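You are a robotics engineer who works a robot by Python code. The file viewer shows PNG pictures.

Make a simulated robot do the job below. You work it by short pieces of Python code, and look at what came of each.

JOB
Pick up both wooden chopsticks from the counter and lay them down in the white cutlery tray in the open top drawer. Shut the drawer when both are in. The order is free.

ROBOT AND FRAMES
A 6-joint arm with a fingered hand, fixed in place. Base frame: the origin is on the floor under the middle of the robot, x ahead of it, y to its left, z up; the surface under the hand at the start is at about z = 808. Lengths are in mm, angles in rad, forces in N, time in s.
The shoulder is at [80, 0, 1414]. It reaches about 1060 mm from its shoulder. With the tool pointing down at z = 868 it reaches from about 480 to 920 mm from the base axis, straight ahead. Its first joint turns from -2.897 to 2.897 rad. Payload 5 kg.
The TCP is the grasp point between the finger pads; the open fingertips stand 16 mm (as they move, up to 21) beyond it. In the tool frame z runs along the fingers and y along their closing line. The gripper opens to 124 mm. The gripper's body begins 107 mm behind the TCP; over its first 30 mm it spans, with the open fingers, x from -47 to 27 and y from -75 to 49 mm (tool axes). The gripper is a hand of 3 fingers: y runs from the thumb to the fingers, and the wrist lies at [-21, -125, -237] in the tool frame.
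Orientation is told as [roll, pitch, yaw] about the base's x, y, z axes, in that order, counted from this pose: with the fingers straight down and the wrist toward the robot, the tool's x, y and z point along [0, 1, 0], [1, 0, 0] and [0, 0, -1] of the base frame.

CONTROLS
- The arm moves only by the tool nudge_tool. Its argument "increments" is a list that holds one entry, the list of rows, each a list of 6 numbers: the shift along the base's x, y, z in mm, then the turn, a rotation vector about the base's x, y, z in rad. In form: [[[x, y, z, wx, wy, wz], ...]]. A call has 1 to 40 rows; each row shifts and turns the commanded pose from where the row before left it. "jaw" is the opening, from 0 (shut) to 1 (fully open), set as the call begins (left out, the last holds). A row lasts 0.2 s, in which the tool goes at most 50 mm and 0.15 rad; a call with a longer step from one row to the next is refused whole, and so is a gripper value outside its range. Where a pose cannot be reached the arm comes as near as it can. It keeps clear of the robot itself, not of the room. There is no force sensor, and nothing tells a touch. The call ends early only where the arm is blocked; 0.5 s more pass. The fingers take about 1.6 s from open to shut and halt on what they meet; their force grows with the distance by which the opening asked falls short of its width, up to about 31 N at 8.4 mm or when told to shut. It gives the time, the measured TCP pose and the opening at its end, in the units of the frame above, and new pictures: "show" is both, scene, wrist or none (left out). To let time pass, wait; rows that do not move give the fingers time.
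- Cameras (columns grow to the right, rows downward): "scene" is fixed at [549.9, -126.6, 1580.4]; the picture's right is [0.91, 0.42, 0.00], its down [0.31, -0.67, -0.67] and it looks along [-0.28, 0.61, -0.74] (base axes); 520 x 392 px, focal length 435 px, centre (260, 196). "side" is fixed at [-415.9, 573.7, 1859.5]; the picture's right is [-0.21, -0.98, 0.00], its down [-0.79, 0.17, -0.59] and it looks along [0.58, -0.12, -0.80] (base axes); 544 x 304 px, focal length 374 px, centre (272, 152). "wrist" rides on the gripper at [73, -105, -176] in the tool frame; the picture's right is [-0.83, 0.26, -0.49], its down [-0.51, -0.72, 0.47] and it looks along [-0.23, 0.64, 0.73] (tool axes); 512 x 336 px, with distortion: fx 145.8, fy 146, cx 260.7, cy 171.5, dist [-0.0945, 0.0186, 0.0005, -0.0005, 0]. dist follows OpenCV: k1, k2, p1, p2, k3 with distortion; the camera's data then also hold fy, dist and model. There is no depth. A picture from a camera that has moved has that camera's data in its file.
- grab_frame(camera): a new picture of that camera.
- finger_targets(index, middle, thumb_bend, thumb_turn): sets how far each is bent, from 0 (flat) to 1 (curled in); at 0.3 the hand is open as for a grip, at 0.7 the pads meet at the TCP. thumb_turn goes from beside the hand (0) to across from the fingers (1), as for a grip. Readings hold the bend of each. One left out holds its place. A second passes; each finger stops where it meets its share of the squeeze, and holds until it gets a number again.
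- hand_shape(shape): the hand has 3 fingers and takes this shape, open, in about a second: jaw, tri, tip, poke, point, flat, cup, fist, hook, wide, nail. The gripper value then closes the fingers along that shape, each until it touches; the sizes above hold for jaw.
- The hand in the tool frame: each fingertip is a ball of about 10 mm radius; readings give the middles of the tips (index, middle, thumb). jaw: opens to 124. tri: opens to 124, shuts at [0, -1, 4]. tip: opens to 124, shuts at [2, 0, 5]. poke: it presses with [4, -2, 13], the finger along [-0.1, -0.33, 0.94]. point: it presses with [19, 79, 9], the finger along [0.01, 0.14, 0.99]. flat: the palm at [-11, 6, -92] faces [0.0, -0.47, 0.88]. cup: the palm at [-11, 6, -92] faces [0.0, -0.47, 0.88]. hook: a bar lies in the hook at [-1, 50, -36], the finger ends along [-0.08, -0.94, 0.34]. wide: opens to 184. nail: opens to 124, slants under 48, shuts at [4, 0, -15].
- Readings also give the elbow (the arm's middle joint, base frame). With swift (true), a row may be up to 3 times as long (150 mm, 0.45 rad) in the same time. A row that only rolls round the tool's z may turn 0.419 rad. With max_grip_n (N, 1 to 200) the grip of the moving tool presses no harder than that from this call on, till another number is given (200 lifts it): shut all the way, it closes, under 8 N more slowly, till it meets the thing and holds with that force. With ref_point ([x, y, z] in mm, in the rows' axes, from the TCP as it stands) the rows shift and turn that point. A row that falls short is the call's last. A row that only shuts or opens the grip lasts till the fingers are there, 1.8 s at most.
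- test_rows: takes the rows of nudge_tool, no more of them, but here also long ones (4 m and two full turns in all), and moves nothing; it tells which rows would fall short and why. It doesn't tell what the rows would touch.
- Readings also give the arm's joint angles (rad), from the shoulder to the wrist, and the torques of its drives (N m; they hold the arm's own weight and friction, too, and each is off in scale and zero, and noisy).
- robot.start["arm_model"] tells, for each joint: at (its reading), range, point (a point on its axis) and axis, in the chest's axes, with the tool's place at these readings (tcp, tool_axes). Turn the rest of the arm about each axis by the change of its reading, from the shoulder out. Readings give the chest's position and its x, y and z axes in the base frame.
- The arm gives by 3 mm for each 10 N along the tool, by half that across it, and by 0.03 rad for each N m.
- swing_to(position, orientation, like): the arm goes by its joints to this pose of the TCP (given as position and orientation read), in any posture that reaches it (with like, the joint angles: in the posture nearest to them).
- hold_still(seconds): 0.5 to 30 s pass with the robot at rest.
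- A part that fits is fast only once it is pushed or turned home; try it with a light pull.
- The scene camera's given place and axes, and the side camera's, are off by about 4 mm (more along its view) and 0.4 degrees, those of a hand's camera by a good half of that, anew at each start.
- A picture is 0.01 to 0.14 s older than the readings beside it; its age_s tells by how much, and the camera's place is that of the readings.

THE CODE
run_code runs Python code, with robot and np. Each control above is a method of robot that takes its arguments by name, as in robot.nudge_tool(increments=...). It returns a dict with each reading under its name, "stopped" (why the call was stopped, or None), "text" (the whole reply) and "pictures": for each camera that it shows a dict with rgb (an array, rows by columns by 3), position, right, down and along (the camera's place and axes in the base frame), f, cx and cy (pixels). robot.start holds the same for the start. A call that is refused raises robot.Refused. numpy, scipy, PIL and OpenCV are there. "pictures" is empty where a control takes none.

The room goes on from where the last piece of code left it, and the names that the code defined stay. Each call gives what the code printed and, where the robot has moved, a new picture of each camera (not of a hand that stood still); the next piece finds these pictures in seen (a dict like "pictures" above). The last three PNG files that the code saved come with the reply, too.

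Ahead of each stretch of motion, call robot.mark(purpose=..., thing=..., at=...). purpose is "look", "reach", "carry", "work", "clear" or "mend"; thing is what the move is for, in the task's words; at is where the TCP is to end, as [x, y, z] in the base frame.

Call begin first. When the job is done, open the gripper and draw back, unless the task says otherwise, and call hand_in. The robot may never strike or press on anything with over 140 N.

Request:
begin()

```text
The code runs in /workdir/runs/start0.
clock: 0.0
position: [195.2, 718.7, 1008.5]
orientation: [0.001, 0.0, 0.001]
grip_width: 123.5
shape: jaw
bend: [0.3, 0.3, 0.3, 0.97]
fingertips: [[9.5, 71.4, 4.1], [-15.5, 72.3, 4.5], [-0.3, -72.3, 2.3]]
joint angles: [-1.585, 0.841, 0.0, 1.056, -0.674, -1.838, 1.381]
joint torques: [-0.14, 29.51, 0.91, 12.37, -1.13, 0.54, 0.25]
elbow: [74.0, 336.7, 1168.8]
chest position: [-0.3, -0.2, 1412.4]
chest axes: [[1.0, 0.0004, 0.0], [-0.0004, 1.0, -0.0001], [0.0, 0.0001, 1.0]]
at 0 s; pictures: scene, wrist, side
```

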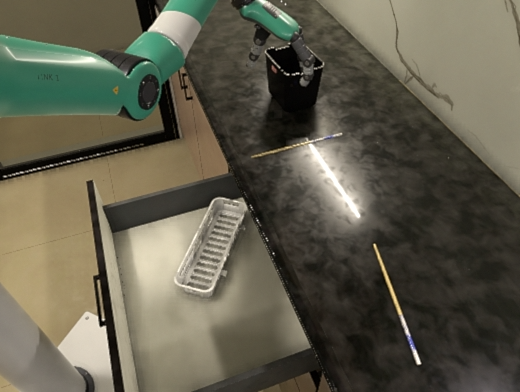

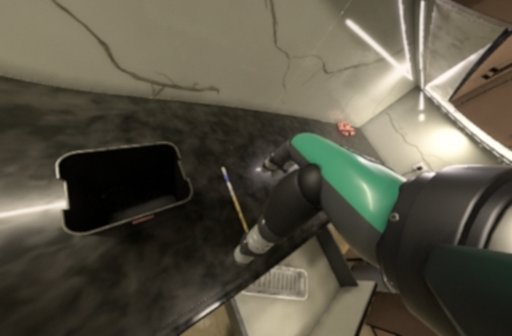

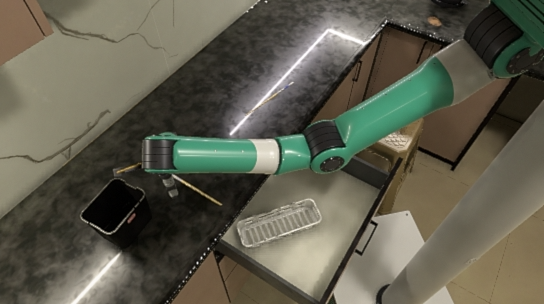

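```python
from PIL import Image
import json
S=robot.start
print(S.keys())
for k,v in S.items():
    if k not in('pictures',): print(k, v)
for n,p in S['pictures'].items():
    print(n,{k:v for k,v in p.items() if k!='rgb'})
    im=Image.fromarray(p['rgb']); im.resize((im.width*3,im.height*3),Image.LANCZOS).save(f'{n}_big.png')
```

```text
dict_keys(['stopped', 'text', 'clock', 'position', 'orientation', 'grip_width', 'shape', 'bend', 'fingertips', 'joint angles', 'joint torques', 'elbow', 'chest position', 'chest axes', 'pictures', 'arm_model'])
stopped None
text clock: 0.0
position: [195.2, 718.7, 1008.5]
orientation: [0.001, 0.0, 0.001]
grip_width: 123.5
shape: jaw
bend: [0.3, 0.3, 0.3, 0.97]
fingertips: [[9.5, 71.4, 4.1], [-15.5, 72.3, 4.5], [-0.3, -72.3, 2.3]]
joint angles: [-1.585, 0.841, 0.0, 1.056, -0.674, -1.838, 1.381]
joint torques: [-0.14, 29.51, 0.91, 12.37, -1.13, 0.54, 0.25]
elbow: [74.0, 336.7, 1168.8]
chest position: [-0.3, -0.2, 1412.4]
chest axes: [[1.0, 0.0004, 0.0], [-0.0004, 1.0, -0.0001], [0.0, 0.0001, 1.0]]
clock 0.0
position [195.2, 718.7, 1008.5]
orientation [0.001, 0.0, 0.001]
grip_width 123.5
shape jaw
bend [0.3, 0.3, 0.3, 0.97]
fingertips [[9.5, 71.4, 4.1], [-15.5, 72.3, 4.5], [-0.3, -72.3, 2.3]]
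joint angles [-1.585, 0.841, 0.0, 1.056, -0.674, -1.838, 1.381]
joint torques [-0.14, 29.51, 0.91, 12.37, -1.13, 0.54, 0.25]
elbow [74.0, 336.7, 1168.8]
chest position [-0.3, -0.2, 1412.4]
chest axes [[1.0, 0.0004, 0.0], [-0.0004, 1.0, -0.0001], [0.0, 0.0001, 1.0]]
arm_model {'at': [-1.58424, 0.84107, 0.0, 1.0561, -0.67352, -1.83731, 1.37986], 'range': [[-2.86234, 2.86234], [-1.15192, 2.16421], [0.0, 0.0], [0.03491, 2.56563], [-2.86234, 2.86234], [-2.00713, 0.95993], [-3.00197, 3.00197]], 'point': [[80.0, -0.1, 106.9], [80.0, -0.1, 0.2], [78.8, 92.7, -82.8], [75.5, 335.6, -246.9], [73.9, 459.8, -246.7], [70.7, 696.8, -166.5], [112.8, 696.9, -222.4]], 'axis': [[0.0, 0.0001, -1.0], [0.9999, 0.0134, 0.0], [0.0, 0.0, 0.0], [0.9999, 0.0134, 0.0], [-0.0127, 0.9471, 0.3207], [0.7843, -0.1895, 0.5908], [0.6017, 0.0005, -0.7987]], 'slides': [False, False, False, False, False, False, False], 'tcp': [195.5, 718.3, -404.0], 'tool_axes': [[-0.0005, 1.0, 0.0002], [1.0, 0.0005, -0.0001], [-0.0001, 0.0002, -1.0]]}
scene {'position': array([ 549.9, -126.6, 1580.4]), 'right': array([0.9067, 0.4218, 0.    ]), 'down': array([ 0.3139, -0.6748, -0.6679]), 'along': array([-0.2817,  0.6056, -0.7442]), 'f': 434.6, 'cx': 260.0, 'cy': 196.0, 'age_s': 0.017}
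wrist {'position': array([  90.,  792., 1185.]), 'right': array([ 0.2629, -0.8303,  0.4914]), 'down': array([-0.7205, -0.5077, -0.4722]), 'along': array([ 0.6416, -0.2299, -0.7318]), 'f': 145.8, 'cx': 260.7, 'cy': 171.5, 'fy': 146.0, 'dist': array([-0.0945,  0.0186,  0.0005, -0.0005,  0.    ]), 'model': 'radial', 'age_s': 0.043}
side {'position': array([-415.9,  573.7, 1859.5]), 'right': array([-0.2063, -0.9785,  0.    ]), 'down': array([-0.7868,  0.1659, -0.5945]), 'along': array([ 0.5817, -0.1227, -0.8041]), 'f': 373.5, 'cx': 272.0, 'cy': 152.0, 'age_s': 0.039}
at 0 s; pictures: scene_big.png, wrist_big.png, side_big.png
```

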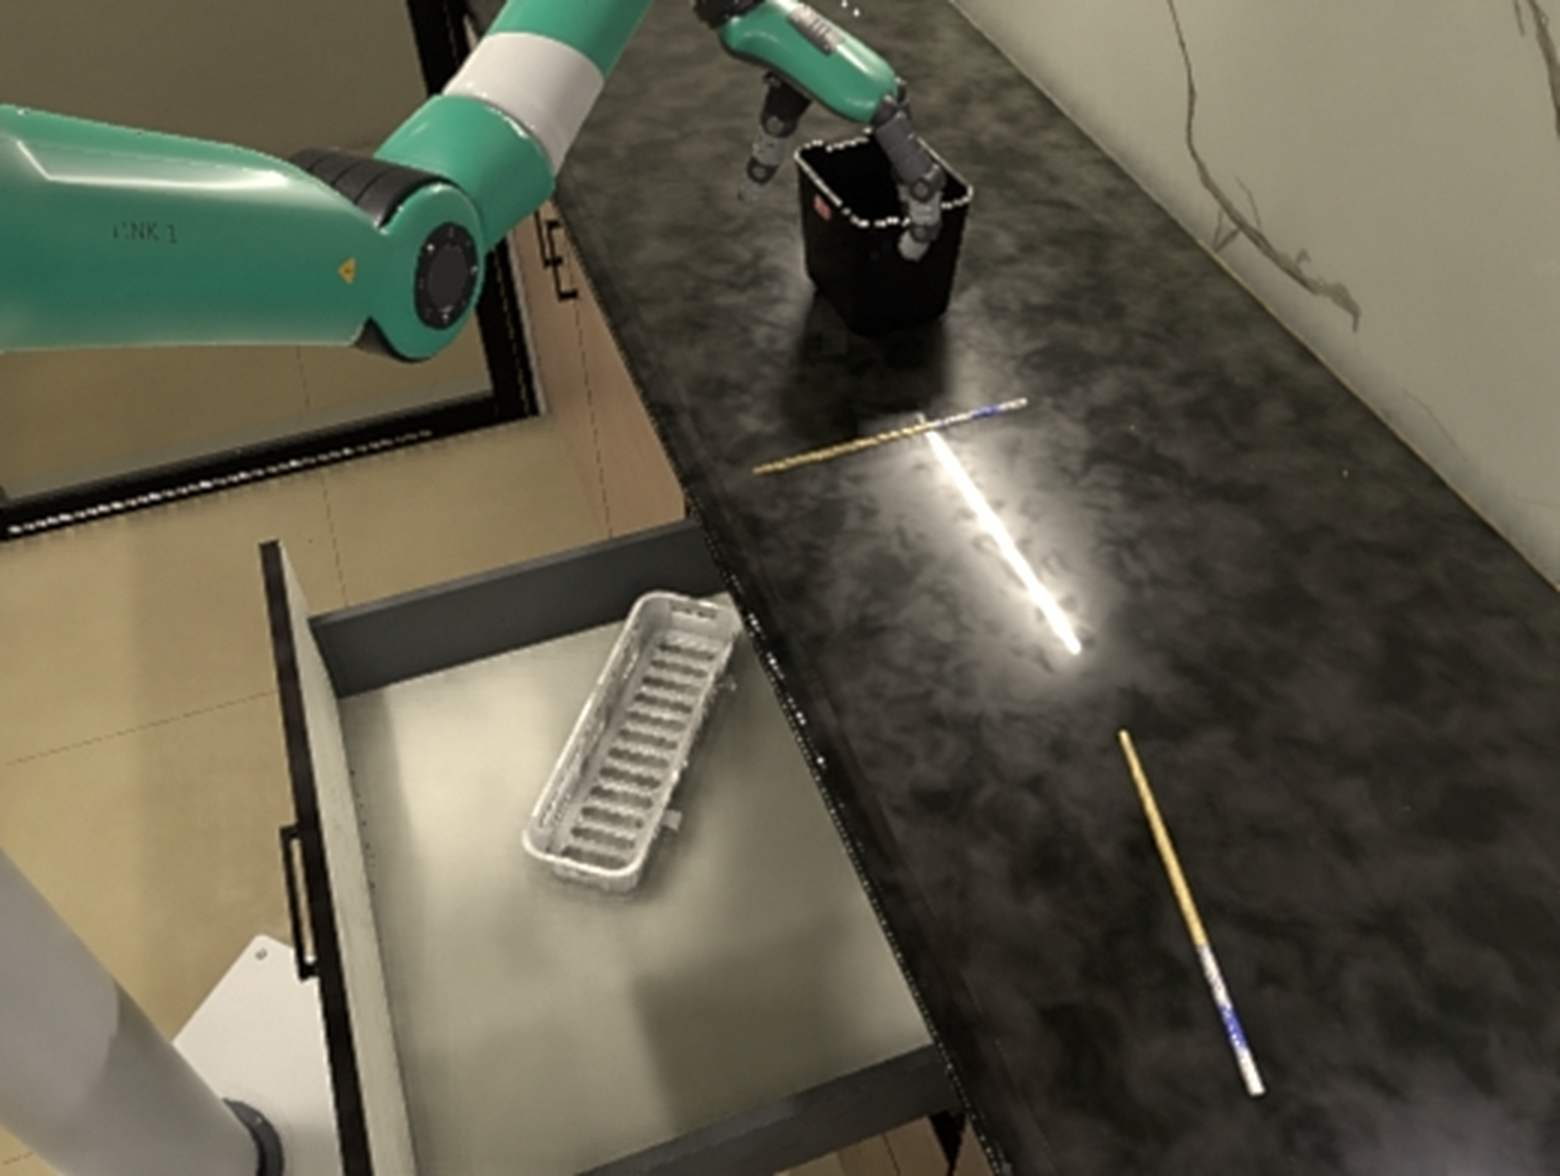

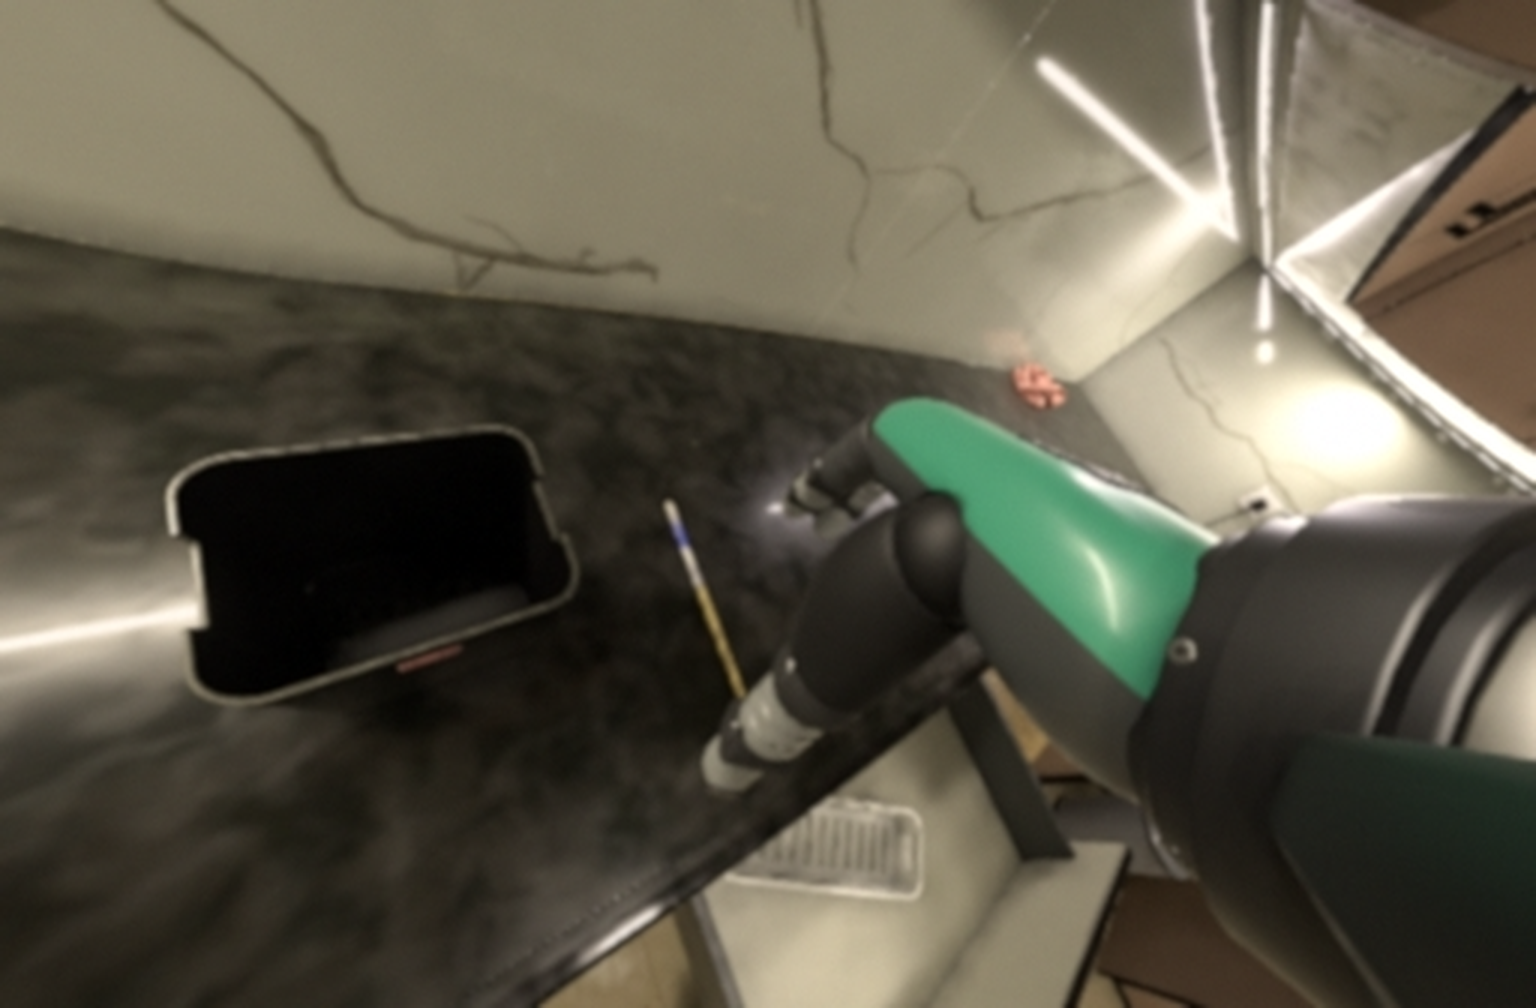

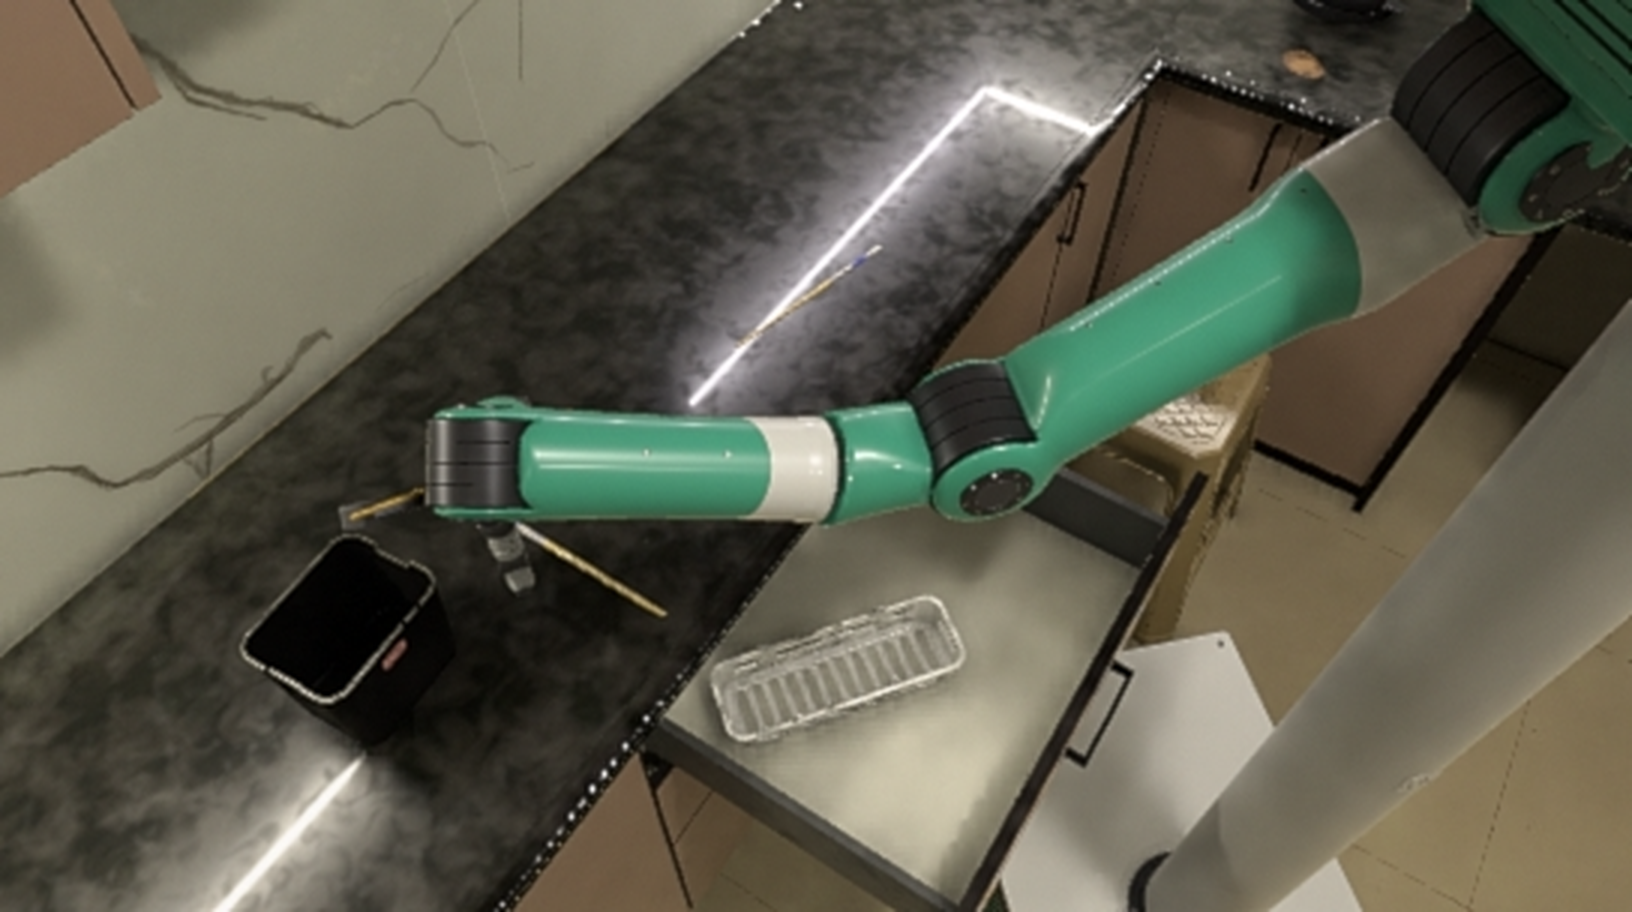

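```python
import cv2
from scipy.spatial.transform import Rotation as Rot
np.set_printoptions(precision=1,suppress=True)
P0=S['pictures']
def ray(p,u,v):
    if 'dist' in p:
        K=np.array([[p['f'],0,p['cx']],[0,p['fy'],p['cy']],[0,0,1]])
        x,y=cv2.undistortPointsIter(np.array([[[u,v]]],float),K,np.array(p['dist']),None,None,(3,100,1e-9))[0,0]
    else:
        x=(u-p['cx'])/p['f'];y=(v-p['cy'])/p['f']
    d=np.array(p['along'])+x*np.array(p['right'])+y*np.array(p['down'])
    return np.array(p['position'],float),d/np.linalg.norm(d)
def onz(p,u,v,z):
    o,d=ray(p,u,v);return o+d*(z-o[2])/d[2]
def tri(*obs):
    A=np.zeros((3,3));b=np.zeros(3);rs=[]
    for p,u,v in obs:
        o,d=ray(p,u,v);M=np.eye(3)-np.outer(d,d);A+=M;b+=M@o;rs.append((o,M))
    X=np.linalg.solve(A,b)
    return X,[round(float(np.linalg.norm(M@(X-o))),1) for o,M in rs]
def proj(p,X):
    d=np.array(X,float)-p['position'];z=d@p['along'];x=d@p['right']/z;y=d@p['down']/z
    if 'dist' in p:
        k1,k2,p1,p2,k3=p['dist'];r2=x*x+y*y;s=1+k1*r2+k2*r2*r2+k3*r2**3
        x,y=x*s+2*p1*x*y+p2*(r2+2*x*x),y*s+p1*(r2+2*y*y)+2*p2*x*y
        return np.array([p['cx']+p['f']*x,p['cy']+p['fy']*y])
    return np.array([p['cx']+p['f']*x,p['cy']+p['f']*y])
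def crop(p,u0,v0,u1,v1,name,s=8,pts=None,gain=1.0):
    a=np.clip(p['rgb'].astype(float)*gain,0,255).astype(np.uint8)
    im=Image.fromarray(a).crop((u0,v0,u1,v1)).resize(((u1-u0)*s,(v1-v0)*s),Image.BICUBIC)
    from PIL import ImageDraw
    d=ImageDraw.Draw(im)
    for u in range((u0//10+1)*10,u1,10):
        d.line([((u-u0)*s,0),((u-u0)*s,8)],fill=(255,255,0));d.text(((u-u0)*s+2,8),str(u),fill=(255,255,0))
    for v in range((v0//10+1)*10,v1,10):
        d.line([(0,(v-v0)*s),(8,(v-v0)*s)],fill=(255,255,0));d.text((10,(v-v0)*s-4),str(v),fill=(255,255,0))
    for q in (pts or []):
        x,y=(q[0]-u0)*s,(q[1]-v0)*s
        d.ellipse([x-3,y-3,x+3,y+3],outline=(255,0,0))
    im.save(name)
sc,sd,wr=P0['scene'],P0['side'],P0['wrist']
def T(a,b): return tri((sc,a[0]/3,a[1]/3),(sd,b[0]/3,b[1]/3))
print('A tip',T((753,472),(665,614)))
print('B tip',T((1123,731),(738,346)))
print('B butt',T((1257,1093),(880,246)))
print('A butt',tri((sc,1027/3,402/3),(wr,668/3,500/3)))
for n,a in dict(At=(753,472),Ab=(1027,402),Bt=(1123,731),Bb=(1257,1093)).items(): print(n,onz(sc,a[0]/3,a[1]/3,812))
for n,a in dict(At=(665,614),Bt=(738,346),Bb=(880,246)).items(): print(n,onz(sd,a[0]/3,a[1]/3,812))
print('wr Ab',onz(wr,668/3,500/3,812))
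print('handle',T((285,828),(1083,765)),T((303,975),(1130,672)))
print('front top corner far',T((268,543),(965,912)))
crop(sc,160,185,265,310,'a.png',9)
crop(sd,225,185,335,260,'b.png',10)
crop(sc,70,165,160,392,'c.png',5)
```

```text
A tip (array([177.5, 613.9, 806. ]), [2.3, 2.3])
B tip (array([538.9, 476.4, 807.4]), [4.6, 4.6])
B butt (array([680.3, 256.1, 804.5]), [3.4, 3.4])
A butt (array([362.4, 797.4, 807.9]), [5.9, 5.9])
At [181.4 610.5 812. ]
Ab [366.7 799.1 812. ]
Bt [541.7 477.4 812. ]
Bb [681.4 255.4 812. ]
At [172.3 612.1 812. ]
Bt [529.9 474.2 812. ]
Bb [668.9 256.6 812. ]
wr Ab [353.4 794.2 812. ]
handle (array([-33.9, 201.2, 691.3]), [2.1, 2.1]) (array([ 58.2, 109.9, 690.4]), [0.7, 0.7])
front top corner far (array([-172.3,  385.1,  779.6]), [3.3, 3.3])
at 0 s; pictures: a.png, b.png, c.png
```

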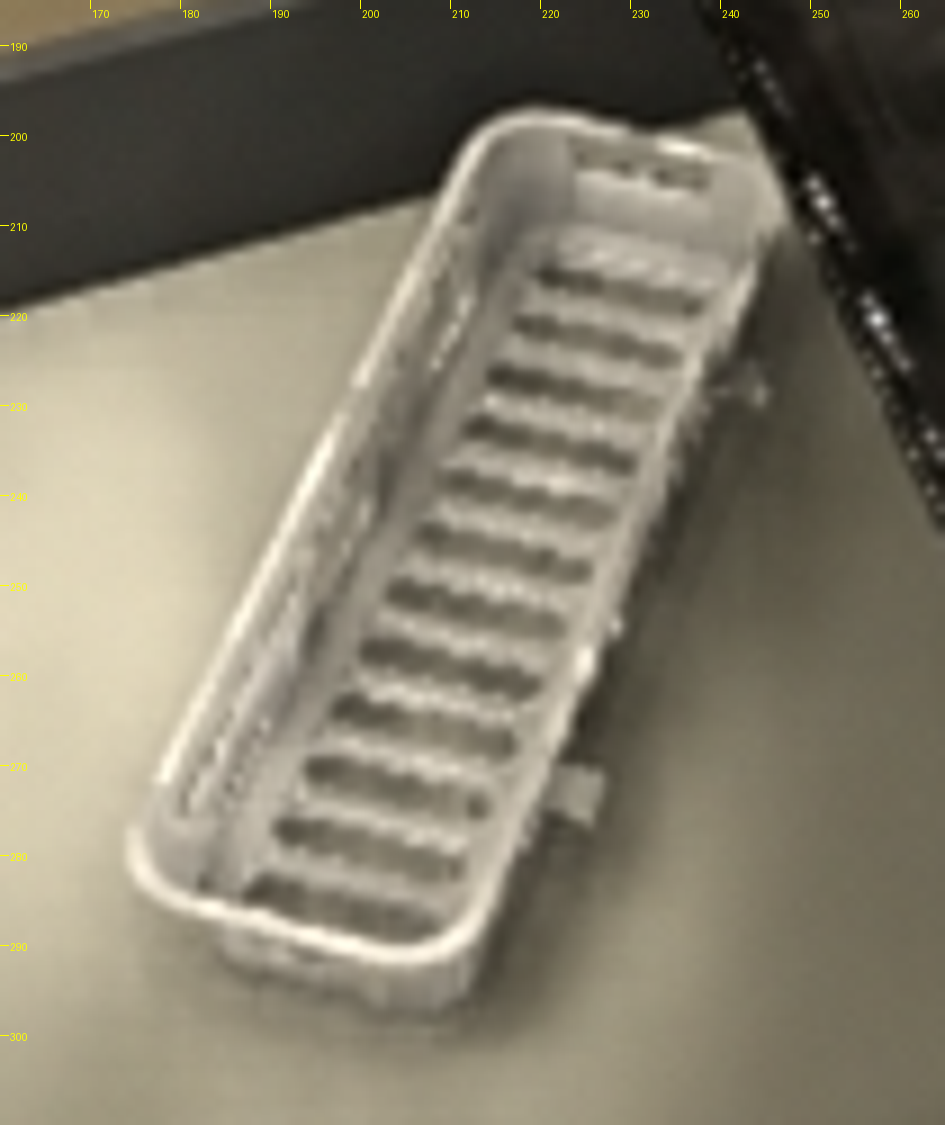

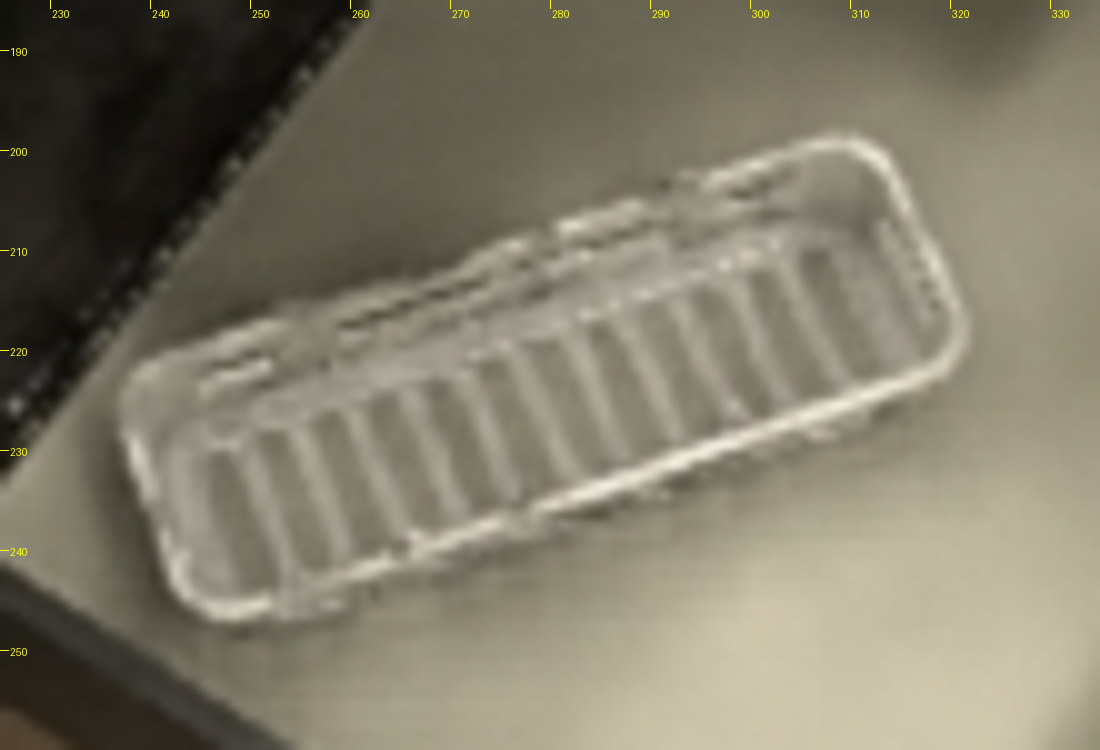

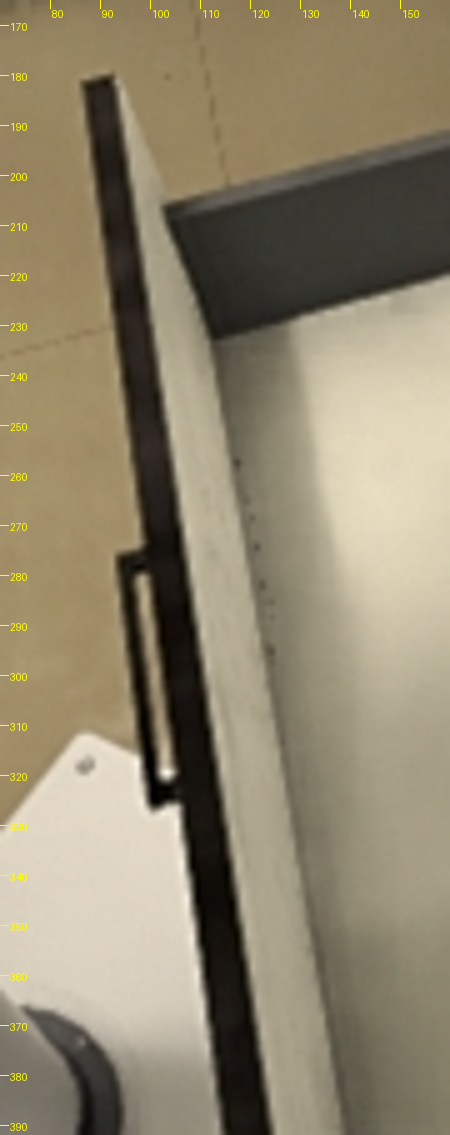

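```python
def T1(a,b): return tri((sc,*a),(sd,*b))
rim=[T1((214,196),(244,248)),T1((248,203.5),(235.5,222.5)),T1((210.5,293),(312,197)),T1((172,284),(323,221))]
for r in rim: print(r)
R=np.array([r[0] for r in rim]);print(R.mean(0),np.linalg.norm(R[0]-R[3]),np.linalg.norm(R[1]-R[2]),np.linalg.norm(R[0]-R[1]),np.linalg.norm(R[2]-R[3]))
# slats
print('slot1',T1((229,217),(248,236)),'slot12',T1((199,286),(309,216)))
print('slot6',T1((216,246),(274,227)))
# counter edge
for q in [(565,215),(690,490),(820,790),(1000,1170)]: print('edge sc',onz(sc,q[0]/3,q[1]/3,808))
for q in [(500,912),(650,725),(800,535),(1155,68)]: print('edge sd',onz(sd,q[0]/3,q[1]/3,808))
for q in [(950,0),(1560,590)]: print('wall',onz(sc,q[0]/3,q[1]/3,808))
print('front top',[onz(sc,u,v,780) for u,v in [(89.5,180.5),(119.5,392)]],[onz(sd,u/3,v/3,780) for u,v in [(1201,475),(965,912)]])
print('side wall top front far',onz(sc,103,206,700), 'floor',onz(sc,113,233,620))
print('bin', T((797,153),(335,700)),T((865,225),(435,575)),T((972,190),(345,535)))
crop(sd,300,140,440,304,'a.png',6,gain=1.5)
crop(sc,240,120,350,170,'b.png',12)
crop(sc,360,230,440,375,'c.png',8)
```

```text
(array([ 81.1, 566.6, 658.4]), [1.8, 1.8])
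(array([180.7, 581.3, 658.1]), [2.9, 2.9])
(array([223.4, 291.1, 658.5]), [2.7, 2.7])
(array([124.7, 276.9, 651.8]), [1.8, 1.8])
[152.5 429.  656.7] 293.0653034568258 293.32656536600257 100.68482133902043 99.9825904437877
slot1 (array([138.6, 545. , 617.9]), [1.5, 1.5]) slot12 (array([171.9, 314.3, 616.3]), [4.0, 4.0])
slot6 (array([153.3, 445.4, 614.1]), [1.0, 1.0])
edge sc [-177.7  891.5  808. ]
edge sc [140.5 571.5 808. ]
edge sc [362.9 341.7 808. ]
edge sc [558.4 151.7 808. ]
edge sd [-94.5 795.6 808. ]
edge sd [ 54.3 642.7 808. ]
edge sd [241.8 453.1 808. ]
edge sd [ 975.7 -263.3  808. ]
wall [  18.  1555.9  808. ]
wall [820.6 761.6 808. ]
front top [array([-170.8,  389.2,  780. ]), array([218.2,  -0.3, 780. ])] [array([243.7, -31. , 780. ]), array([-174.3,  382.5,  780. ])]
side wall top front far [-147.9  380.7  700. ] floor [-123.5  359.5  620. ]
bin (array([ 83.2, 908. , 931.9]), [3.8, 3.8]) (array([191.4, 817.8, 936. ]), [2.3, 2.3]) (array([257.8, 905.2, 937.2]), [5.4, 5.4])
at 0 s; pictures: a.png, b.png, c.png
```

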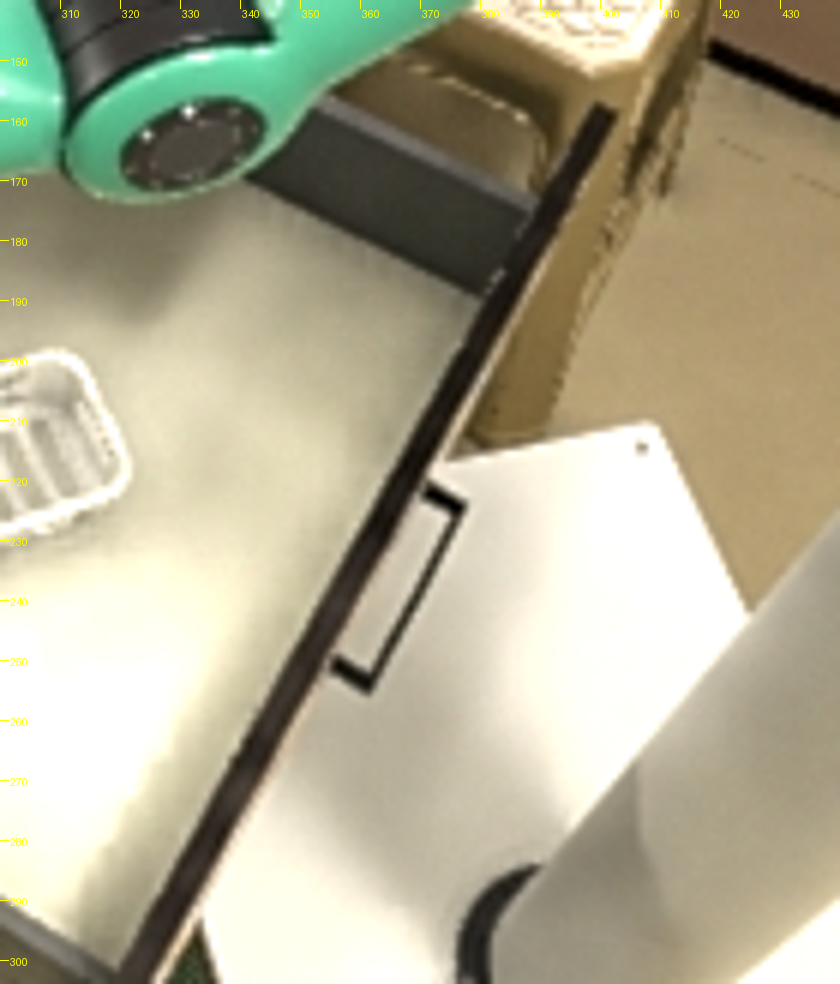

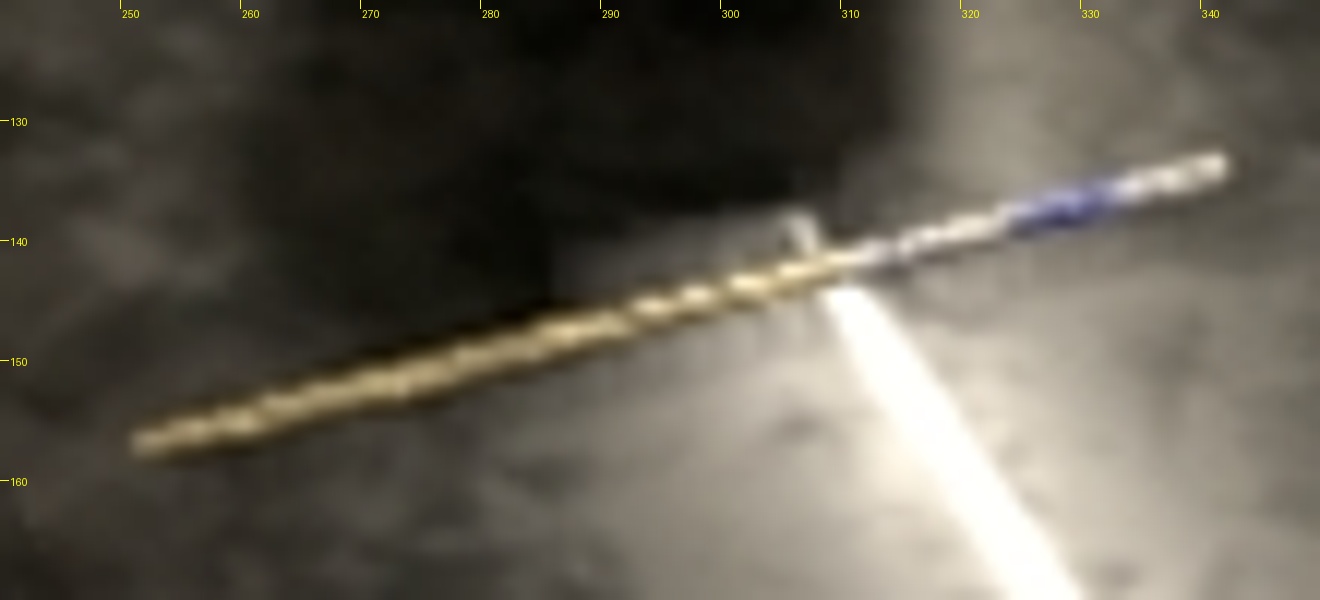

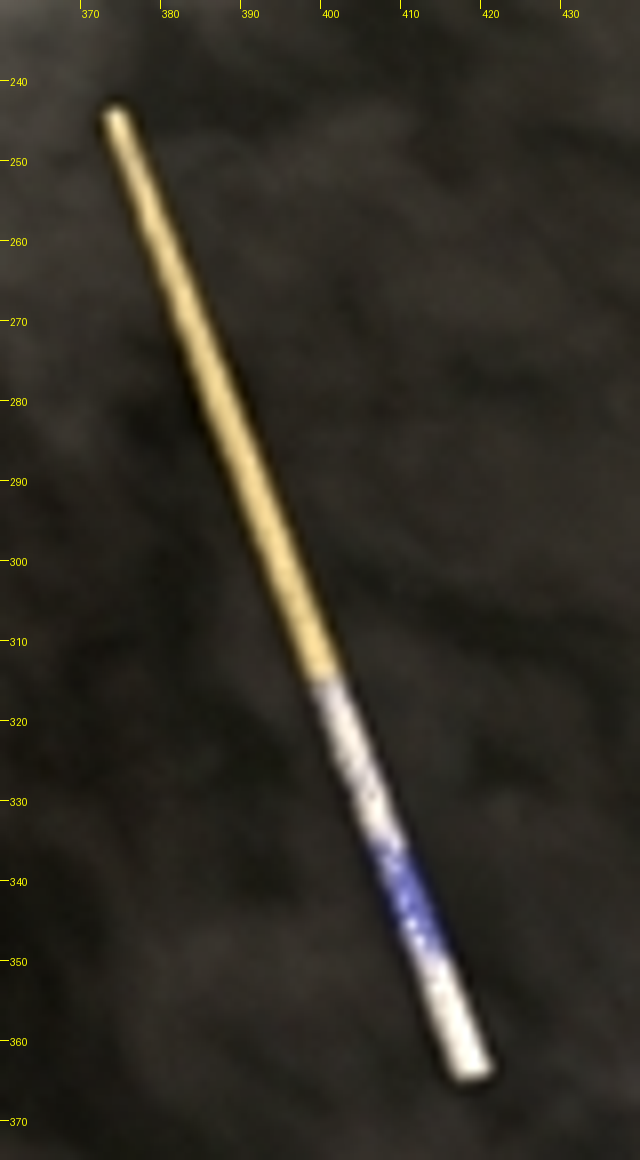

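```python
from scipy.optimize import least_squares
AM=S['arm_model'];q0=np.array(AM['at']);AX=np.array(AM['axis'],float);PT=np.array(AM['point'],float);RG=np.array(AM['range'])
CH=np.array([0,0,1412.4]);J=[0,1,3,4,5,6]
RT0=np.array(AM['tool_axes']).T
RB=np.array([[0,1,0],[1,0,0],[0,0,-1.]]).T
def fk(q,allp=False):
    Rm=np.eye(3);t=np.zeros(3);pts=[]
    for j in J:
        pts.append(Rm@PT[j]+t+CH)
        Rj=Rot.from_rotvec(AX[j]/np.linalg.norm(AX[j])*(q[j]-q0[j])).as_matrix()
        t=Rm@(PT[j]-Rj@PT[j])+t;Rm=Rm@Rj
    p=Rm@np.array(AM['tcp'])+t+CH
    return (p,Rm@RT0,pts) if allp else (p,Rm@RT0)
def Rtool(rpy): return Rot.from_euler('xyz',rpy).as_matrix()@RB
def Ryl(yaw,ly=0,lx=0):
    # yaw (deg), lean about tool y, lean about tool x
    return Rot.from_euler('z',yaw,degrees=True).as_matrix()@RB@Rot.from_euler('y',ly,degrees=True).as_matrix()@Rot.from_euler('x',lx,degrees=True).as_matrix()
def ik(p,Rm,qi):
    def f(x):
        q=np.zeros(7);q[J]=x;pp,RR=fk(q)
        return np.r_[pp-p,300*Rot.from_matrix(RR@Rm.T).as_rotvec()]
    x0=np.clip(np.array(qi)[J],RG[J,0]+1e-4,RG[J,1]-1e-4)
    r=least_squares(f,x0,bounds=(RG[J,0],RG[J,1]));q=np.zeros(7);q[J]=r.x
    return q,np.linalg.norm(r.fun)
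def allik(p,Rm,n=40):
    rs=np.random.RandomState(0);out=[];best=1e9
    for i in range(n):
        q,e=ik(np.array(p,float),Rm,rs.uniform(RG[:,0],RG[:,1]));best=min(best,e)
        if e<0.5 and not any(np.abs(q-o).max()<0.05 for o in out): out.append(q)
    return out,best
np.set_printoptions(precision=2,suppress=True)
for name,p,Rm in [('A135',(270,705,803),Ryl(135)),('A135 -15',(259,694,803),Ryl(135)),('A135 -30',(249,684,803),Ryl(135)),('A135 l5',(270,705,803),Ryl(135,5)),('A135 l-5',(270,705,803),Ryl(135,-5)),('A-45',(270,705,803),Ryl(-45)),('B',(607,366,803),Ryl(32.5)),('T8',(152,429,615),Ryl(8.4)),('T188',(152,429,615),Ryl(188.4))]:
    o,b=allik(p,Rm,25);print(name,round(b,1));[print('   ',q) for q in o]
```

```text
A135 2.2
A135 -15 0.0
    [-1.14  0.83  0.    0.52  0.66 -1.18 -1.42]
A135 -30 0.0
    [-1.15  0.75  0.    0.67  0.64 -1.23 -1.37]
A135 l5 16.5
A135 l-5 0.0
    [-1.15  0.79  0.    0.59  0.64 -1.14 -1.44]
A-45 60.4
B 0.0
    [-0.58  0.26  0.    1.46 -0.01 -1.08  0.01]
T8 0.0
    [-1.69  0.03  0.    1.24 -0.67 -1.32  1.74]
T188 0.0
    [-1.18  0.37  0.    0.77  0.54 -1.52 -2.24]
    [ 1.96 -1.1   0.    0.78 -2.38 -0.85 -2.77]
    [ 1.96 -1.1   0.    0.77  0.76  0.85  0.37]
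at 0 s; pictures: none, as the robot has not moved
```

```python
from scipy.interpolate import PchipInterpolator
cmd={'p':np.array(S['position'],float),'R':Rtool([0,0,0])}
def plan(wps,vmax=40,wmax=0.135,ramp=3,p0=None,R0=None):
    """wps: list of (pos,R). smooth path through them, rows limited to vmax mm / wmax rad"""
    p0=cmd['p'] if p0 is None else p0;R0=cmd['R'] if R0 is None else R0
    ps=[np.array(p0,float)]+[np.array(w[0],float) for w in wps];Rs=[R0]+[w[1] for w in wps]
    rv=[Rot.from_matrix(Rs[i+1]@Rs[i].T).as_rotvec() for i in range(len(wps))]
    vm=vmax if np.ndim(vmax) else [vmax]*len(wps)
    L=np.r_[0,np.cumsum([max(np.linalg.norm(ps[i+1]-ps[i])/vm[i],np.linalg.norm(rv[i])/wmax,1e-3) for i in range(len(wps))])]
    fp=PchipInterpolator(L,np.array(ps));
    def Rat(s):
        i=min(np.searchsorted(L,s,side='right')-1,len(wps)-1);return Rot.from_rotvec(rv[i]*(s-L[i])/(L[i+1]-L[i])).as_matrix()@Rs[i]
    n=1
    while True:
        w=np.array([min(1,(i+1)/(ramp+1),(n-i)/(ramp+1)) for i in range(n)])
        if w.sum()>=L[-1]-1e-9:
            s=np.r_[0,np.cumsum(w)]/w.sum()*L[-1];s[-1]=L[-1]
            P=fp(s);RR=[Rat(x) for x in s]
            rows=[list(map(float,np.r_[P[i+1]-P[i],Rot.from_matrix(RR[i+1]@RR[i].T).as_rotvec()])) for i in range(n)]
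            a=np.array(rows)
            if np.linalg.norm(a[:,:3],axis=1).max()<49 and np.linalg.norm(a[:,3:],axis=1).max()<0.149: return rows,P,RR
        n+=1
last=S
def rep(r):
    global last
    last=r
    Rm=Rtool(r['orientation'])
    print('stopped',r['stopped'],'t',r['clock'],'pos',r['position'],'err',np.array(r['position'])-cmd['p'],'rot err deg',np.degrees(Rot.from_matrix(Rm@cmd['R'].T).as_rotvec()),'w',r['grip_width'])
    print(' tips',r['fingertips'],'bend',r['bend'],'\n q',r['joint angles'],'tau',r['joint torques'])
def go(wps,jaw=None,force=None,show=None,**kw):
    rows,P,RR=plan(wps,**kw);assert len(rows)<=40,len(rows)
    a={}
    if jaw is not None:a['jaw']=jaw
    if force is not None:a['max_grip_n']=force
    if show:a['show']=show
    r=robot.nudge_tool(increments=[rows],**a)
    cmd['p']=P[-1].copy();cmd['R']=RR[-1].copy();print(len(rows),'rows');rep(r);return r
def test(wps,**kw):
    rows,P,RR=plan(wps,**kw);print(len(rows),'rows');print(robot.test_rows(increments=[rows])['text'])
RA=Ryl(135.3,-5)
pA=np.array([272,706,0.])
test([(pA+[-8,-8,865],RA)])
test([(pA+[-8,-8,865],RA),(pA+[0,0,795],RA)])
```

```text
21 rows
every row is in reach
fingertips at the last pose, as now bent (base frame): [[207.0, 742.0, 861.0], [224.0, 760.0, 862.0], [315.0, 647.0, 863.0]]
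23 rows
every row is in reach
fingertips at the last pose, as now bent (base frame): [[216.0, 750.0, 791.0], [233.0, 768.0, 793.0], [324.0, 655.0, 794.0]]
at 0 s; pictures: scene, wrist, side
```

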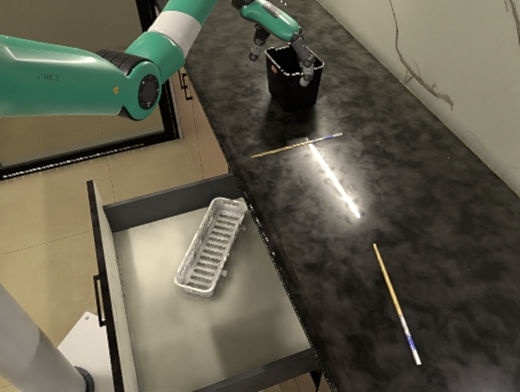

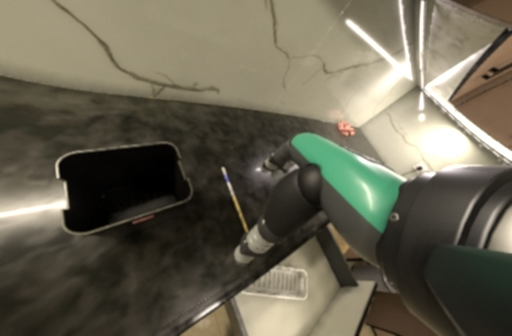

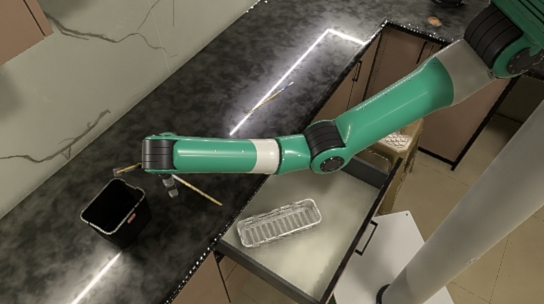

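```python
robot.mark(purpose='reach',thing='first wooden chopstick',at=[272,706,803])
r=robot.hand_shape(shape='nail');rep(r)
r=go([(pA+[0,0,850],RA)],jaw=0.17)
```

```text
stopped None t 0.9 pos [195.2, 718.7, 1008.6] err [0.  0.  0.1] rot err deg [0.06 0.   0.  ] w 119.3
 tips [[1.2, 67.2, 4.6], [-13.4, -3.7, -50.8], [-0.3, -72.3, 2.3]] bend [0.32, 0.9, 0.3, 0.97] 
 q [-1.585, 0.841, 0.0, 1.056, -0.674, -1.838, 1.381] tau [-0.62, 28.85, 1.29, 11.85, -1.02, 0.71, 0.2]
21 rows
stopped None t 5.5 pos [273.5, 706.6, 850.0] err [1.5 0.6 0. ] rot err deg [-0.17  0.09  0.2 ] w 20.5
 tips [[4.5, 20.3, -15.3], [-12.4, -3.1, -56.7], [3.5, -21.1, -17.1]] bend [0.72, 0.93, 0.5, 1.0] 
 q [-1.141, 0.759, 0.0, 0.784, 0.604, -1.276, -1.351] tau [0.06, 27.53, 1.24, 12.07, 1.48, 0.53, 0.27]
at 6 s; pictures: scene, wrist, side
```

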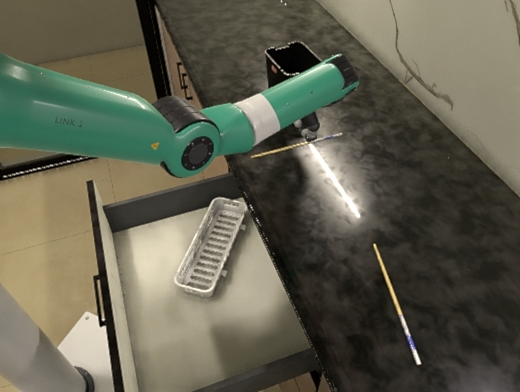

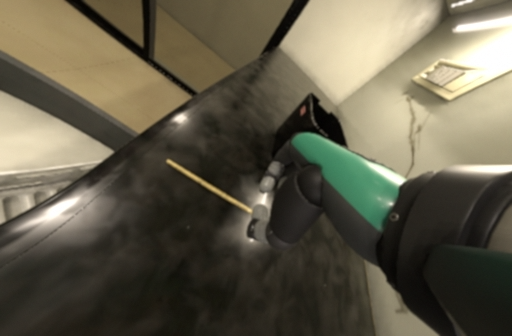

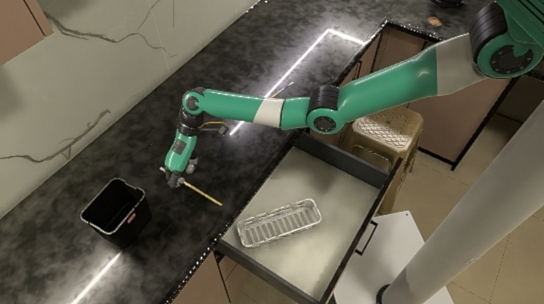

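```python
P1=seen;w1=P1['wrist'];print({k:v for k,v in w1.items() if k!='rgb'})
def tips(r):
    Rm=Rtool(r['orientation']);return [np.array(r['position'])+Rm@np.array(t) for t in r['fingertips']]
tp=tips(last);print(tp)
crop(w1,155,140,315,260,'a.png',8,pts=[proj(w1,t) for t in tp])
crop(P1['side'],140,150,240,220,'b.png',10,pts=[proj(P1['side'],t) for t in tp],gain=1.5)
crop(P1['scene'],240,100,350,170,'c.png',10,pts=[proj(P1['scene'],t) for t in tp],gain=1.5)
from scipy.ndimage import map_coordinates
def linefit(p,a,b,hw=5,n=25,chan=(1,1,-0.0)):
    img=p['rgb'].astype(float)@np.array(chan);a=np.array(a,float);b=np.array(b,float)
    d=(b-a)/np.linalg.norm(b-a);nn=np.array([-d[1],d[0]]);out=[];ws=[]
    for t in np.linspace(0,1,n):
        c=a+(b-a)*t;s=np.linspace(-hw,hw,41);q=c+s[:,None]*nn
        v=map_coordinates(img,[q[:,1]-0.5,q[:,0]-0.5],order=1);bg=np.linspace(v[:4].mean(),v[-4:].mean(),41);v=v-bg
        w=np.clip(v-0.3*v.max(),0,None);out.append(c+nn*(w@s)/w.sum());ws.append((v>0.5*v.max()).sum()*2*hw/40)
    return np.array(out),np.array(ws)
L1,ws=linefit(w1,(170,162.5),(246,208.5));print(ws)
for z in (808,812):
    X=np.array([onz(w1,u,v,z) for u,v in L1]);c=X.mean(0);d=np.linalg.svd(X-c)[2][0];print(z,c,np.degrees(np.arctan2(d[1],d[0])),'lat',(c[1]-c[0])/2**.5,X[0],X[-1])
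print('pinch mid',(tp[0]+tp[2])/2)
```

```text
{'position': array([ 286.7,  570.4, 1019.9]), 'right': array([0.36, 0.74, 0.56]), 'down': array([ 0.9 , -0.12, -0.43]), 'along': array([-0.25,  0.66, -0.71]), 'f': 145.8, 'cx': 260.7, 'cy': 171.5, 'fy': 146.0, 'dist': array([-0.09,  0.02,  0.  , -0.  ,  0.  ]), 'model': 'radial', 'age_s': 0.032}
[array([254.97, 716.72, 864.85]), array([281.  , 709.89, 907.54]), array([285.09, 688.31, 866.77])]
[3.75 4.   4.   4.25 4.25 4.25 4.25 4.25 4.25 4.25 4.25 4.5  4.75 4.75
 4.5  4.5  4.5  4.75 4.5  4.5  4.5  4.   4.25 4.   3.75]
808 [221.47 654.58 808.  ] 44.94691753453057 lat 306.25693971046 [175.16 608.7  808.  ] [271.38 704.98 808.  ]
812 [222.7  652.99 812.  ] 44.94691753453057 lat 304.26258867907086 [177.27 607.97 812.  ] [271.67 702.44 812.  ]
pinch mid [270.03 702.52 865.81]
at 6 s; pictures: a.png, b.png, c.png
```

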